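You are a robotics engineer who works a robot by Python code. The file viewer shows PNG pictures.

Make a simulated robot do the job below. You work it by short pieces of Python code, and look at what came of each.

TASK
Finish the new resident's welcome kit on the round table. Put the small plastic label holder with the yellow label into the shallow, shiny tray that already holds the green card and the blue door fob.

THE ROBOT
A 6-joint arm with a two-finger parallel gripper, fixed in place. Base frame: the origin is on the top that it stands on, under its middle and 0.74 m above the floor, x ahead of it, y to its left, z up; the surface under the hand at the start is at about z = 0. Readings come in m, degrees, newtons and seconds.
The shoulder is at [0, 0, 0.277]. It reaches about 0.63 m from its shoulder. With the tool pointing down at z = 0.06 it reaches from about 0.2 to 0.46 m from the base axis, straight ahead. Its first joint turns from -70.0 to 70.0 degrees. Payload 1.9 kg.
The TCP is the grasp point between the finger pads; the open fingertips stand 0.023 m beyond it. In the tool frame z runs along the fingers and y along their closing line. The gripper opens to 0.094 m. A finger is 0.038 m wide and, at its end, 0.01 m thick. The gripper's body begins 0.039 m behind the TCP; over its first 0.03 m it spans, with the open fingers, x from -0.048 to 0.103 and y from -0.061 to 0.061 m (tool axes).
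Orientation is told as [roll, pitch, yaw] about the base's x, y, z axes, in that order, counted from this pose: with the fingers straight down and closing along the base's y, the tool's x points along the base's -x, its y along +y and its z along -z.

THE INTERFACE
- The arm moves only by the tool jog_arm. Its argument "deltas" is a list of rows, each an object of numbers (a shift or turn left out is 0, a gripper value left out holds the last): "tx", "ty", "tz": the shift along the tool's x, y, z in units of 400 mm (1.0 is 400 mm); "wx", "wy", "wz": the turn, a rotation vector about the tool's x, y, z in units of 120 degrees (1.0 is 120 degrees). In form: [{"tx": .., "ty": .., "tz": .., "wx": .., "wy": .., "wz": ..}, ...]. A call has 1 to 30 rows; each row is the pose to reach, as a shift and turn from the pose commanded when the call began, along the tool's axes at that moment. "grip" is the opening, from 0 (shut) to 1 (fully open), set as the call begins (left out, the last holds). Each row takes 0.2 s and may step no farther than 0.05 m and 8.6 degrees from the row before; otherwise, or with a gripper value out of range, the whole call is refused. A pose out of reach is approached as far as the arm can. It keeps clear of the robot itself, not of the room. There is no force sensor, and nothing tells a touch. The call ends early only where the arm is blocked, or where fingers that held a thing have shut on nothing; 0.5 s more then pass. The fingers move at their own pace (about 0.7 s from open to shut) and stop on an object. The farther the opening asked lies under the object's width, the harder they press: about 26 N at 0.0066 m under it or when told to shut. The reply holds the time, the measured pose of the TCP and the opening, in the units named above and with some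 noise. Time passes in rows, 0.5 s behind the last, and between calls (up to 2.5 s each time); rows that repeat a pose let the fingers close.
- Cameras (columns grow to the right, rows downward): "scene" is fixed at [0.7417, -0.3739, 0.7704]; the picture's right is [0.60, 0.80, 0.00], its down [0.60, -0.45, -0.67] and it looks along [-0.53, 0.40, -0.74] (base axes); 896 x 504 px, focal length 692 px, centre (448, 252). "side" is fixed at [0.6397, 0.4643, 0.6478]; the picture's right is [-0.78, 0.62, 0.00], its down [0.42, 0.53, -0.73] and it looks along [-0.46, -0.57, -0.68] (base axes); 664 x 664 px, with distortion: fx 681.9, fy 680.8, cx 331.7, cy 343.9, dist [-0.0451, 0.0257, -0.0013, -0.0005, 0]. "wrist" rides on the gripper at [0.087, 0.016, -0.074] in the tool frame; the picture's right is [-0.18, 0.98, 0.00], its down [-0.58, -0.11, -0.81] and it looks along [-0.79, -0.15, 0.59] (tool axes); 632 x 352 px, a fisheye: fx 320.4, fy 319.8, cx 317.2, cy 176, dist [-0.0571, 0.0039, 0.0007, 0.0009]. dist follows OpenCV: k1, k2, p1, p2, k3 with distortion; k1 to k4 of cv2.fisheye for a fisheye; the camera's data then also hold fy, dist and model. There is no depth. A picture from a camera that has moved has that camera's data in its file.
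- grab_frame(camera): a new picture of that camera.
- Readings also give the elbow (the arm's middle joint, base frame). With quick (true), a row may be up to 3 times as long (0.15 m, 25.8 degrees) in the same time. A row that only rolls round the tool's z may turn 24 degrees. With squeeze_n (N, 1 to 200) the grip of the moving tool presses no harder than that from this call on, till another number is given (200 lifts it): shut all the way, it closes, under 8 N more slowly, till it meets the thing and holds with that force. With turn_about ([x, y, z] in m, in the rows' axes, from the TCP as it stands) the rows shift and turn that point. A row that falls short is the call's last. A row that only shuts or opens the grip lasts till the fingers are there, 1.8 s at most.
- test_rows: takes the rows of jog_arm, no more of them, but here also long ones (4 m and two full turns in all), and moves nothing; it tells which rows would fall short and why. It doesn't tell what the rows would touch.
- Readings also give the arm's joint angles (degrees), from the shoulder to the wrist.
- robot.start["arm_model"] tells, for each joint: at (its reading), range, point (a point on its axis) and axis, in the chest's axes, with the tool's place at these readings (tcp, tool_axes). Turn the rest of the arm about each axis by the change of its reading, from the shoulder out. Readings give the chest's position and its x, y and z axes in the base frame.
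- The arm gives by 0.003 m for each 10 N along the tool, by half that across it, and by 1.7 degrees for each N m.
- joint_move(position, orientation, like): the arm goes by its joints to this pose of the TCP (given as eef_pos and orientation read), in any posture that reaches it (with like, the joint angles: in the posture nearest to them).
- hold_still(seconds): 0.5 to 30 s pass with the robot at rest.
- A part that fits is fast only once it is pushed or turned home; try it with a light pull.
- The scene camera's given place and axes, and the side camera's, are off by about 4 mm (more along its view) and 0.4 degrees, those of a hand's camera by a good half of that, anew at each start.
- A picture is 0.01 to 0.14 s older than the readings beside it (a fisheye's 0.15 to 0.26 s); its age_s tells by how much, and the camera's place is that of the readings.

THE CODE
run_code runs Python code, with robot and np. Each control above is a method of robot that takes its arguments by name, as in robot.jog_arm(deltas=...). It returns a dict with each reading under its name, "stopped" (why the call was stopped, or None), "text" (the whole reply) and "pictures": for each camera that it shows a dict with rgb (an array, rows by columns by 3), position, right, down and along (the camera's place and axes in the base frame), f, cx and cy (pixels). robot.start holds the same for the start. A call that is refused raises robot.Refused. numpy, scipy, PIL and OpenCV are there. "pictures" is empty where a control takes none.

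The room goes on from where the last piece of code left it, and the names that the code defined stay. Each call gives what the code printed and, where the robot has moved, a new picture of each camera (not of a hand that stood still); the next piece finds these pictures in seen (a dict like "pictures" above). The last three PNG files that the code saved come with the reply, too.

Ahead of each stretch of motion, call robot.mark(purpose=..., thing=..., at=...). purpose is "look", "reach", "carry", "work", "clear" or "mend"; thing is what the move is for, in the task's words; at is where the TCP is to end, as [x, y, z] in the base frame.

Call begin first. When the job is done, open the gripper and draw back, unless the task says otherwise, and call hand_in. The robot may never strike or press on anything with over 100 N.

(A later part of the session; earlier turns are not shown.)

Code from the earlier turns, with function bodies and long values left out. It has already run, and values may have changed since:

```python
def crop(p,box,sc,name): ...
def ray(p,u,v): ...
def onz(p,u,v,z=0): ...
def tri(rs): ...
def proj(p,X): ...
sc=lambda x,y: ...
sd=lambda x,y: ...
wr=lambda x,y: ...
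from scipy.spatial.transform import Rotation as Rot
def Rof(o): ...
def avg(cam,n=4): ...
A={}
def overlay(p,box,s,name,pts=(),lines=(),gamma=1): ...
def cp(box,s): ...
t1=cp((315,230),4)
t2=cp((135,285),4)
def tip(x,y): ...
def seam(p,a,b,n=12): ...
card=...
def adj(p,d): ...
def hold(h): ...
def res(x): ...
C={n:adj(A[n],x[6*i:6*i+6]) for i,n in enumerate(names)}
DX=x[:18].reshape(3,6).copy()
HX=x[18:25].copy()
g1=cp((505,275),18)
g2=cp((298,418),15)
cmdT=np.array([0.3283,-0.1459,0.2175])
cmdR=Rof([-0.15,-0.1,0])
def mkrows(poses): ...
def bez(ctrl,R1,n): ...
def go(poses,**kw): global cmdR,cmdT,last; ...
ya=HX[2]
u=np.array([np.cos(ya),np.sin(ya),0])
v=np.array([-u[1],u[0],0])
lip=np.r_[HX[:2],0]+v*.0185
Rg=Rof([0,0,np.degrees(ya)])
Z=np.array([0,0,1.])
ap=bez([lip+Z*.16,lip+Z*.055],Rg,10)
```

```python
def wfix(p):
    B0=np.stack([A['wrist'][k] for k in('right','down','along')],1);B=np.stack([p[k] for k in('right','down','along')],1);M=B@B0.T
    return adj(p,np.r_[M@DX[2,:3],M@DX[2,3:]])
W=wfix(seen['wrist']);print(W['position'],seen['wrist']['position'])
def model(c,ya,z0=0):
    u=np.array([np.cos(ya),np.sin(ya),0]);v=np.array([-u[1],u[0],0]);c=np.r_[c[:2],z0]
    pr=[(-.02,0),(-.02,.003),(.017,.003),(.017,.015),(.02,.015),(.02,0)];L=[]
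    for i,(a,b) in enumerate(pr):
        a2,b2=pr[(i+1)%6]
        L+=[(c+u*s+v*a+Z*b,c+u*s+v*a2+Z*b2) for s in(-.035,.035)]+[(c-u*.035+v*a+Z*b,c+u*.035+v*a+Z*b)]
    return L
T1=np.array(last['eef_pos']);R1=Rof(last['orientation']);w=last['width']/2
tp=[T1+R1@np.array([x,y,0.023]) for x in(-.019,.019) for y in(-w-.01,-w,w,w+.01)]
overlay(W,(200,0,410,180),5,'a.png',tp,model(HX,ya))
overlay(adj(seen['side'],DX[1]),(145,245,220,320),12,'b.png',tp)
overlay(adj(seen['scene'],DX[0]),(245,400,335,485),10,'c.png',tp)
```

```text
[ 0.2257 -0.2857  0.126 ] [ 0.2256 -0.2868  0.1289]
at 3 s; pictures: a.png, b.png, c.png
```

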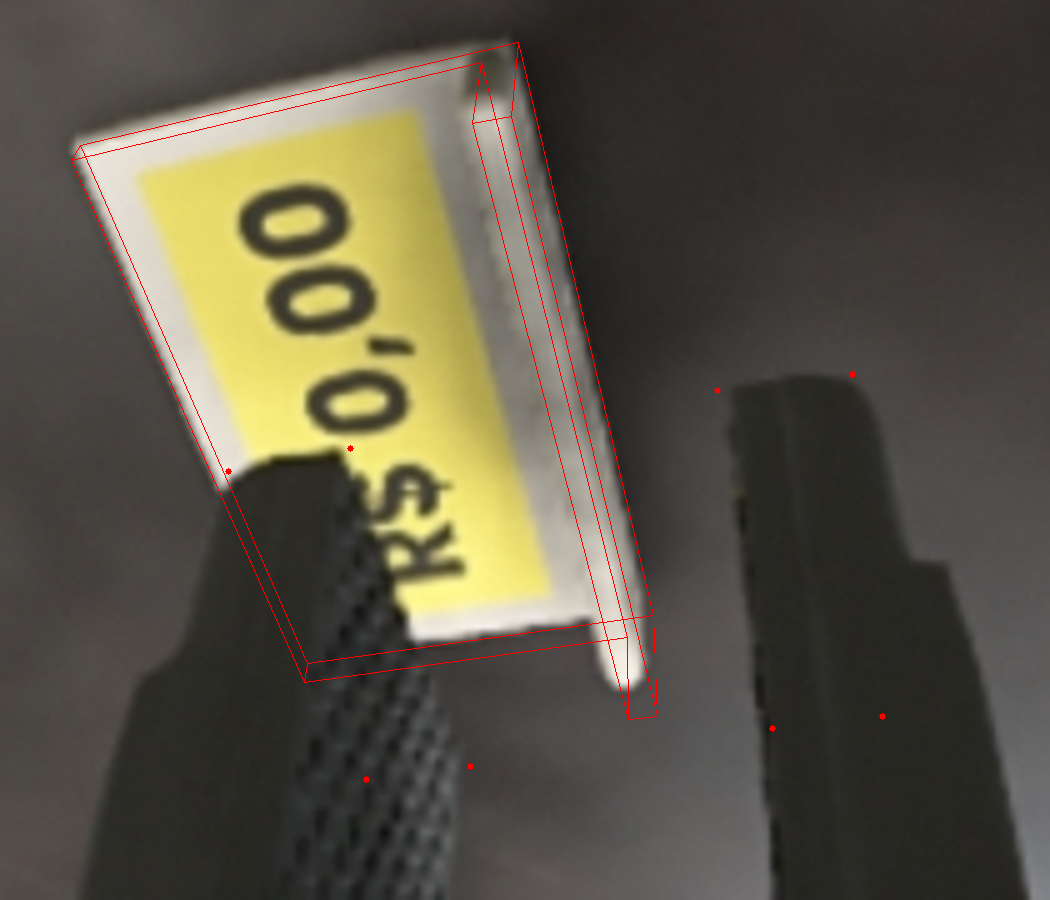

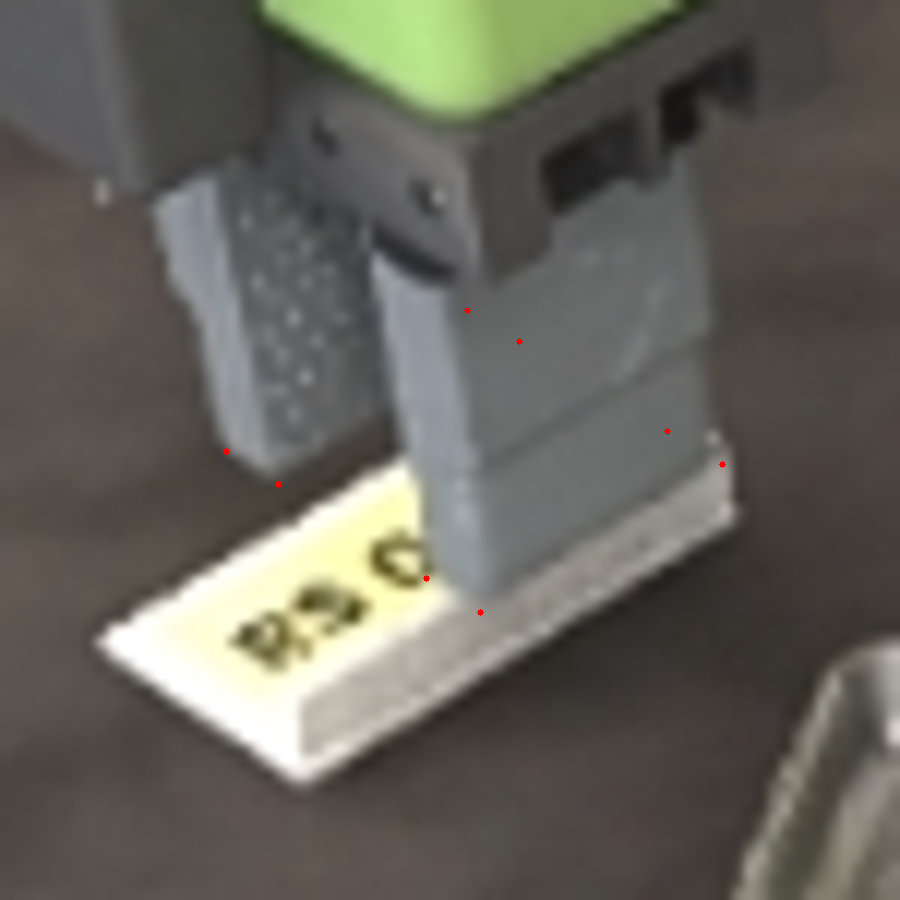

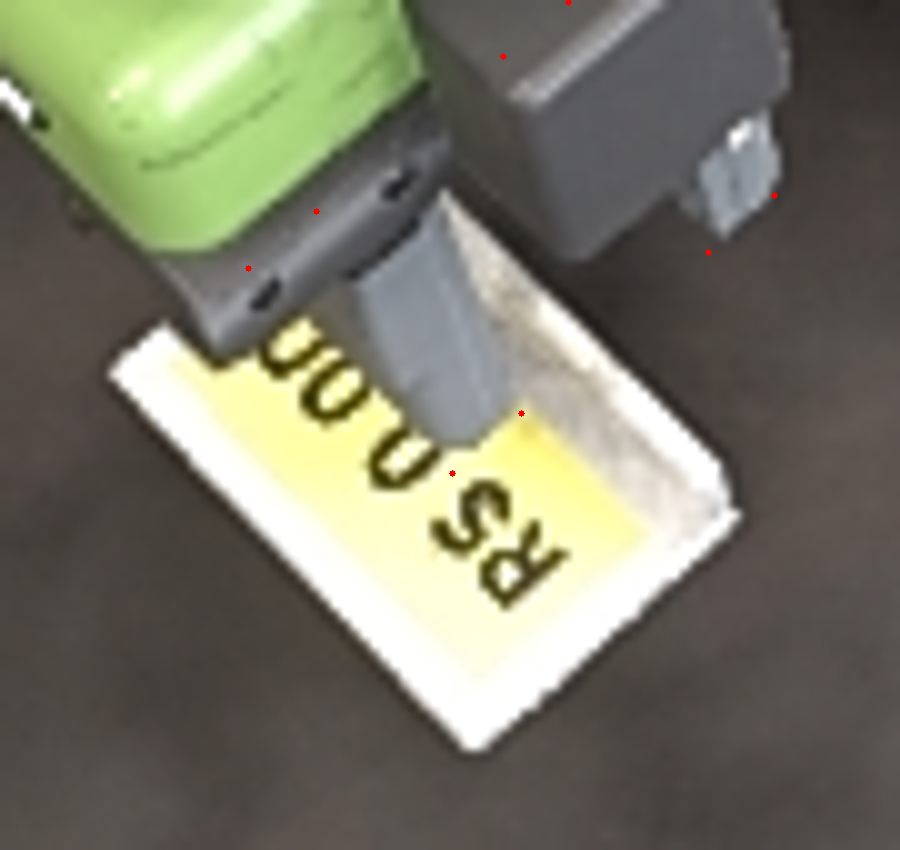

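```python
G=lip-u*.002+Z*.029
robot.mark(purpose='reach',thing='label holder',at=[float(a) for a in G])
go(bez([G],Rg,3))
go([(G,Rg)],grip=0,squeeze_n=12)
```

```text
time: 3.8
eef_pos: [0.3124, -0.2856, 0.0287]
orientation: [0.0, -0.2, 10.4]
width: 0.0278
joint angles: [42.5, 77.0, 0.0, 54.5, -14.9, 56.5, -68.0]
elbow: [0.189, -0.1733, 0.3122]
joints allow a turn about the tool's z of: [240.0, -100.0]
chest position: [-0.0003, -0.0012, 0.2771]
chest axes: [[1.0, 0.0, 0.0], [0.0, 1.0, 0.0], [0.0, 0.0, 1.0]]
time: 5.2
eef_pos: [0.3124, -0.2855, 0.0286]
orientation: [0.0, -0.2, 10.4]
width: 0.0034
joint angles: [42.5, 77.0, 0.0, 54.5, -14.9, 56.5, -68.0]
elbow: [0.189, -0.1733, 0.3122]
joints allow a turn about the tool's z of: [240.0, -100.0]
chest position: [-0.0003, -0.0012, 0.2771]
chest axes: [[1.0, 0.0, 0.0], [0.0, 1.0, 0.0], [0.0, 0.0, 1.0]]
at 5 s; pictures: scene, wrist, side
```

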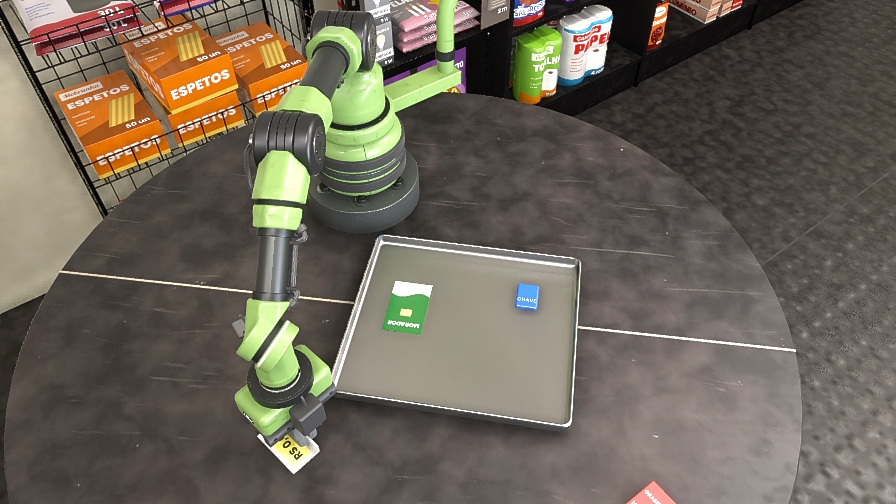

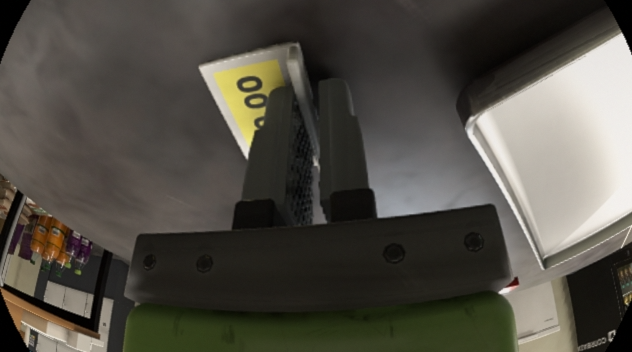

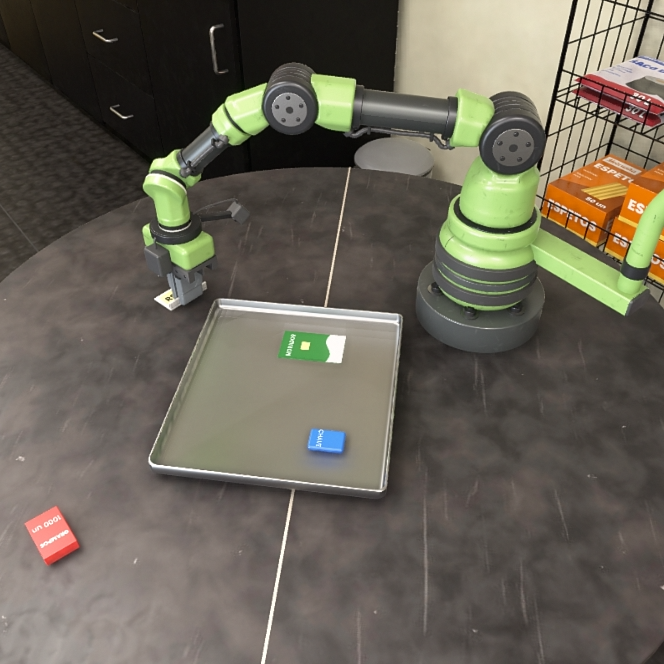

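```python
Wg=robot.grab_frame(camera='wrist')['pictures']['wrist']
D=np.array([.355,-.025,.029+.0105])
robot.mark(purpose='carry',thing='label holder',at=[float(a) for a in D])
path=bez([G+Z*.10,G+Z*.10,D+Z*.11,D+Z*.09,D+Z*.015],Rg,15)
print(np.array([p for p,_ in path]))
go(path)
overlay(Wg,(180,20,400,200),4,'a.png');overlay(robot.grab_frame(camera='wrist')['pictures']['wrist'],(180,20,400,200),4,'b.png')
```

```text
[[ 0.3128 -0.2874  0.0338]
 [ 0.3128 -0.2872  0.0473]
 [ 0.3131 -0.2855  0.0681]
 [ 0.3146 -0.2758  0.0928]
 [ 0.3186 -0.2514  0.1118]
 [ 0.3238 -0.2186  0.1224]
 [ 0.3296 -0.1826  0.1281]
 [ 0.3356 -0.1456  0.1304]
 [ 0.3415 -0.1091  0.1295]
 [ 0.347  -0.075   0.1246]
 [ 0.3516 -0.0461  0.1134]
 [ 0.3543 -0.0292  0.0932]
 [ 0.3549 -0.0254  0.0728]
 [ 0.355  -0.025   0.0593]
 [ 0.355  -0.025   0.0545]]
time: 8.7
eef_pos: [0.3528, -0.0255, 0.0548]
orientation: [0.0, 0.0, 10.4]
width: 0.003
joint angles: [3.9, 59.5, 0.0, 91.1, -8.7, 34.1, -23.0]
elbow: [0.2346, -0.0169, 0.3847]
joints allow a turn about the tool's z of: [190.0, -150.0]
chest position: [-0.0003, -0.0012, 0.2771]
chest axes: [[1.0, 0.0, 0.0], [0.0, 1.0, 0.0], [0.0, 0.0, 1.0]]
at 9 s; pictures: scene, wrist, side, a.png, b.png
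```

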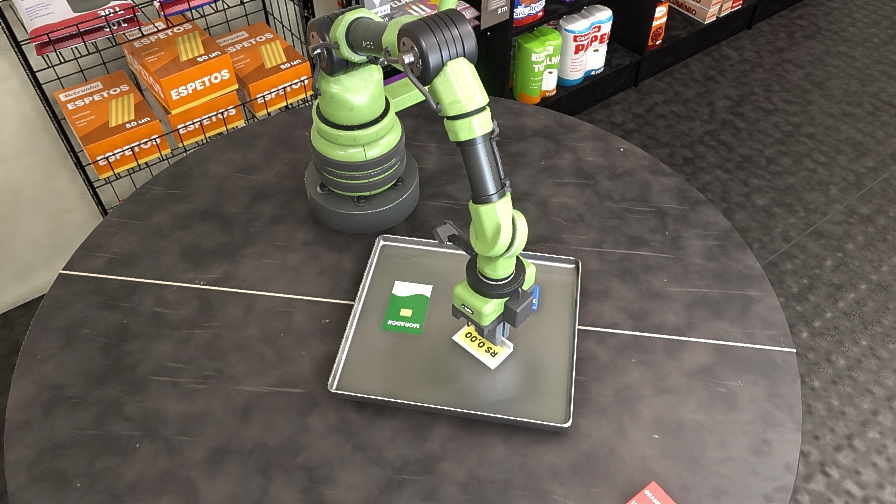

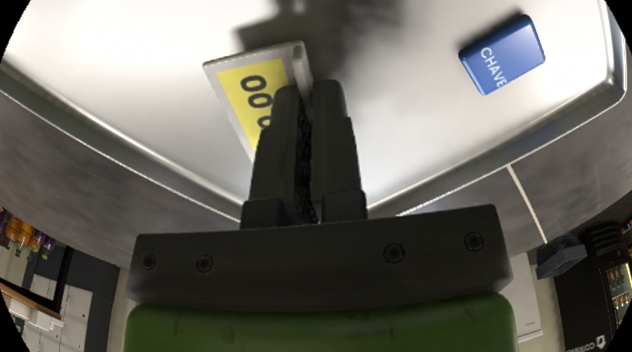

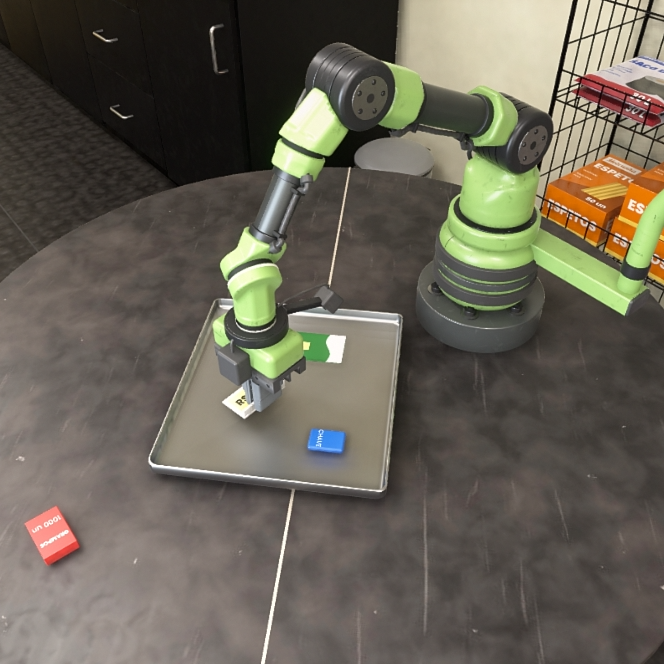

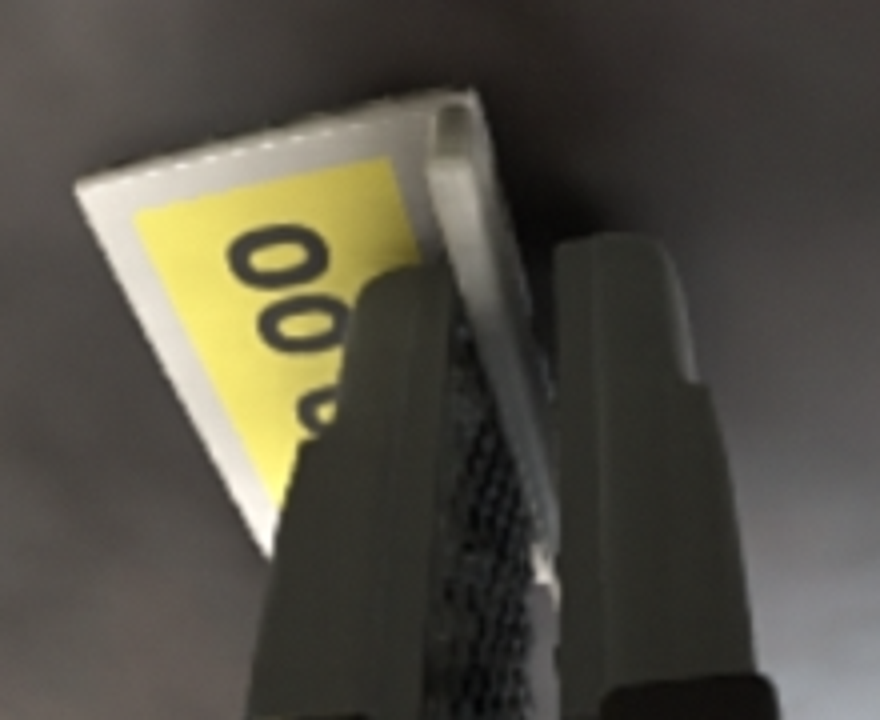

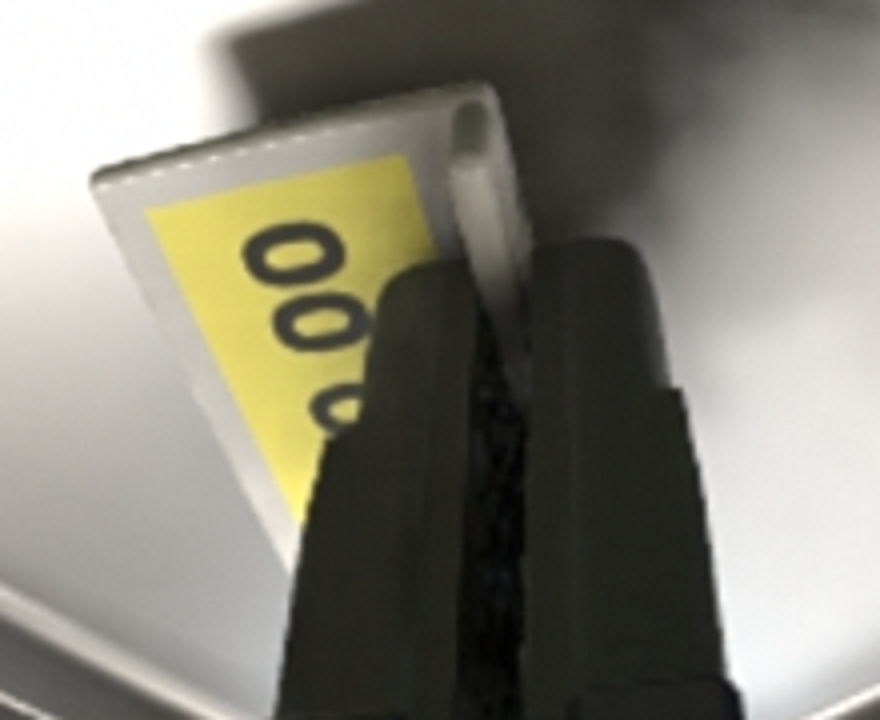

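```python
D=np.array([.355,-.025,.0385])
robot.mark(purpose='carry',thing='label holder',at=[float(a) for a in D])
go(bez([D],Rg,3))
overlay(robot.grab_frame(camera='wrist')['pictures']['wrist'],(180,20,400,200),4,'b.png')
overlay(robot.grab_frame(camera='side')['pictures']['side'],(205,370,360,470),6,'a.png')
```

```text
time: 9.9
eef_pos: [0.3558, -0.0245, 0.0402]
orientation: [0.0, -0.1, 10.4]
width: 0.003
joint angles: [4.0, 62.4, 0.0, 89.7, -8.2, 32.3, -22.7]
elbow: [0.2372, -0.0139, 0.3774]
joints allow a turn about the tool's z of: [190.0, -150.0]
chest position: [-0.0003, -0.0012, 0.2771]
chest axes: [[1.0, 0.0, 0.0001], [0.0, 1.0, 0.0], [-0.0001, 0.0, 1.0]]
at 10 s; pictures: scene, wrist, side, b.png, a.png
```

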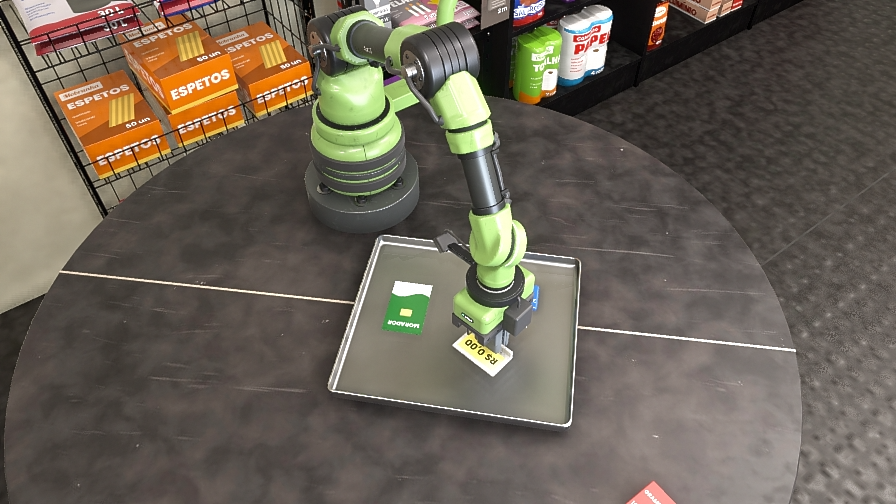

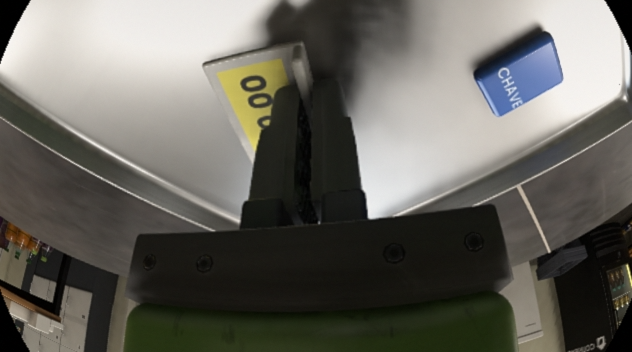

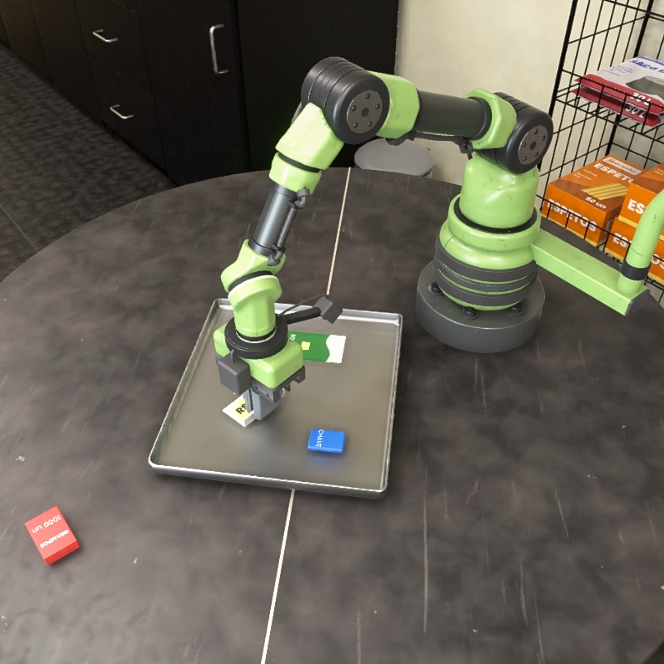

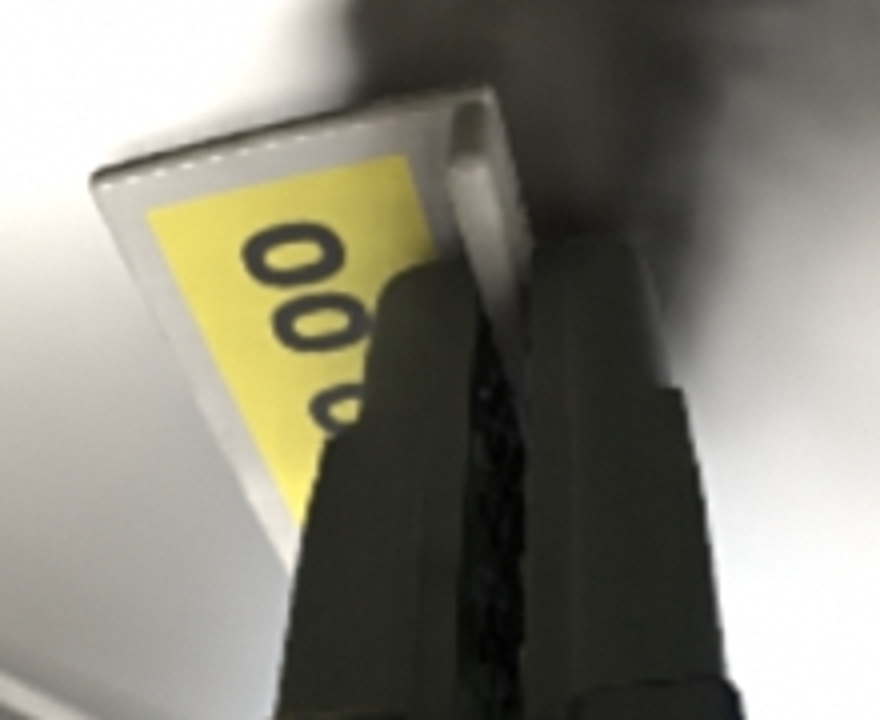

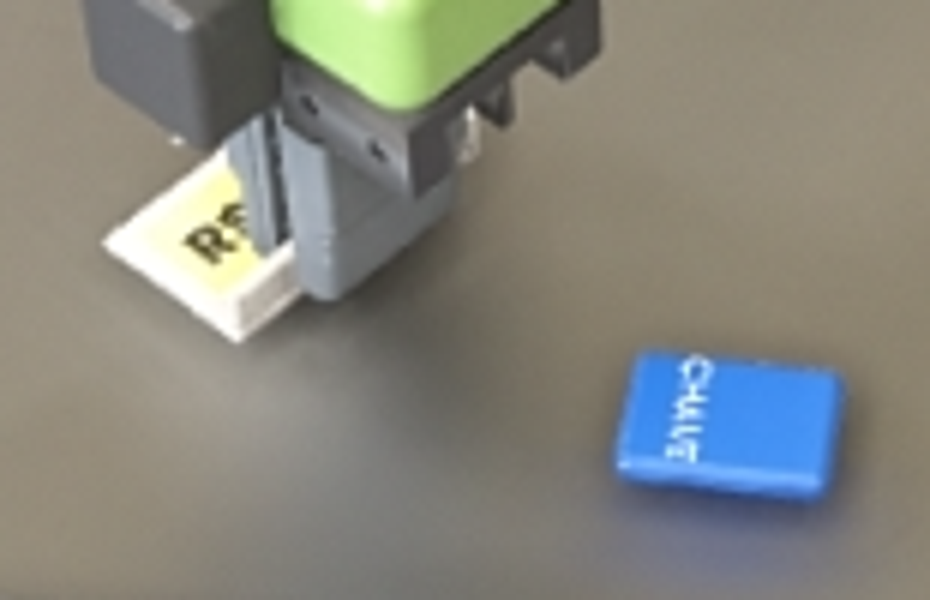

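```python
U=D+Z*.14
robot.mark(purpose='clear',thing='label holder',at=[float(a) for a in U])
go([(D,Rg)],grip=0.3)
go(bez([U],Rg,7),grip=1.0)
overlay(robot.grab_frame(camera='scene')['pictures']['scene'],(315,230,595,440),4,'a.png')
```

```text
time: 10.4
eef_pos: [0.355, -0.0247, 0.0382]
orientation: [0.0, -0.1, 10.3]
width: 0.0284
joint angles: [4.0, 62.8, 0.0, 89.5, -8.1, 32.0, -22.5]
elbow: [0.2372, -0.0166, 0.3745]
joints allow a turn about the tool's z of: [190.0, -150.0]
chest position: [-0.0003, -0.0012, 0.2771]
chest axes: [[1.0, 0.0, 0.0], [0.0, 1.0, 0.0], [0.0, 0.0, 1.0]]
time: 12.4
eef_pos: [0.3556, -0.022, 0.1806]
orientation: [0.0, -0.1, 10.3]
width: 0.0939
joint angles: [3.8, 40.1, 0.0, 89.6, -15.6, 58.6, -29.8]
elbow: [0.1834, -0.0138, 0.4591]
joints allow a turn about the tool's z of: [200.0, -140.0]
chest position: [-0.0003, -0.0012, 0.2771]
chest axes: [[1.0, 0.0, 0.0], [0.0, 1.0, 0.0], [0.0, 0.0, 1.0]]
at 12 s; pictures: scene, wrist, side, a.png
```

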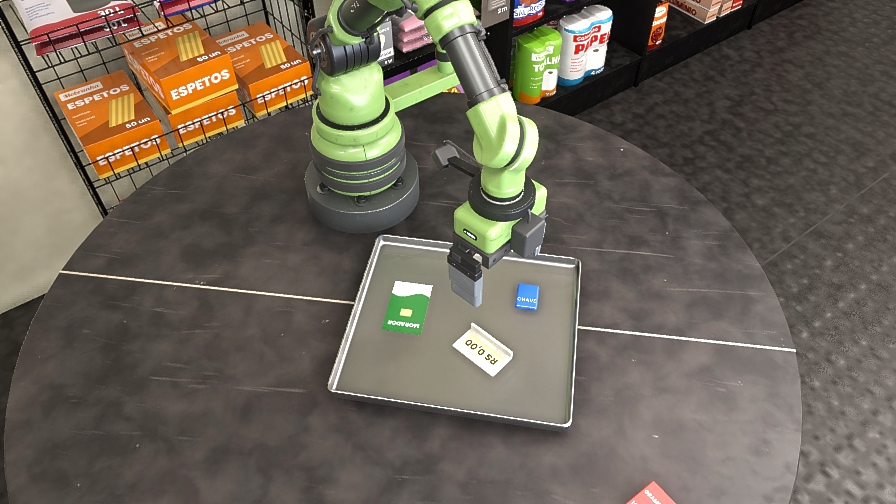

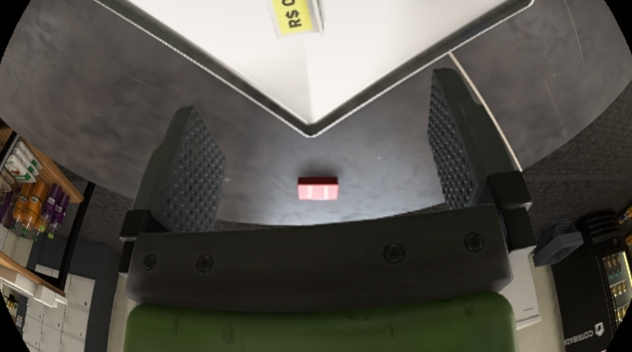

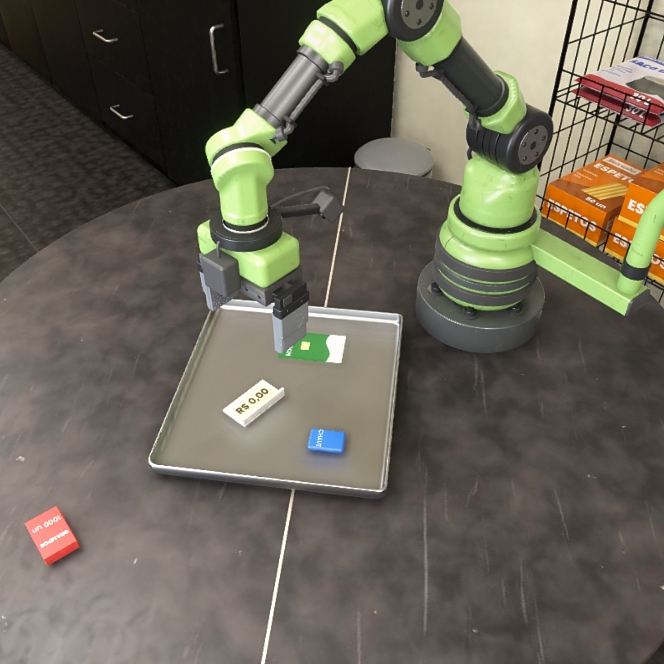

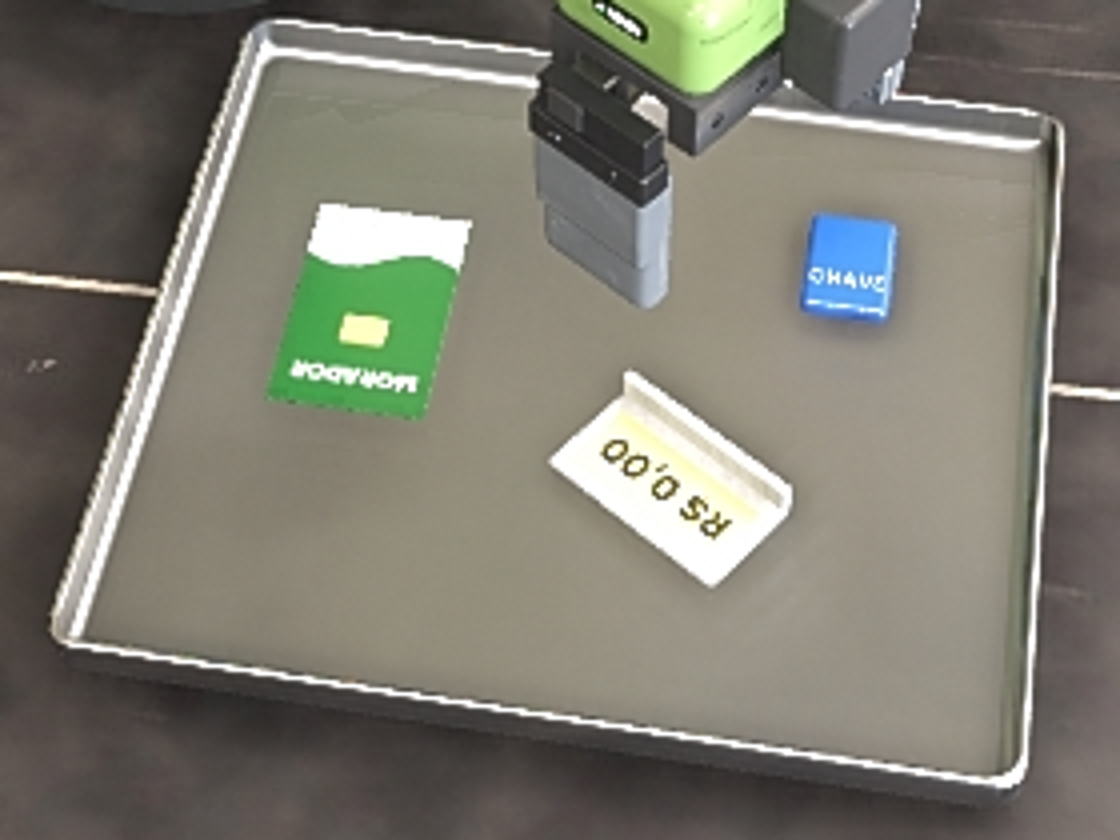

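Request:
hand_in()

```text
Handed in.
```

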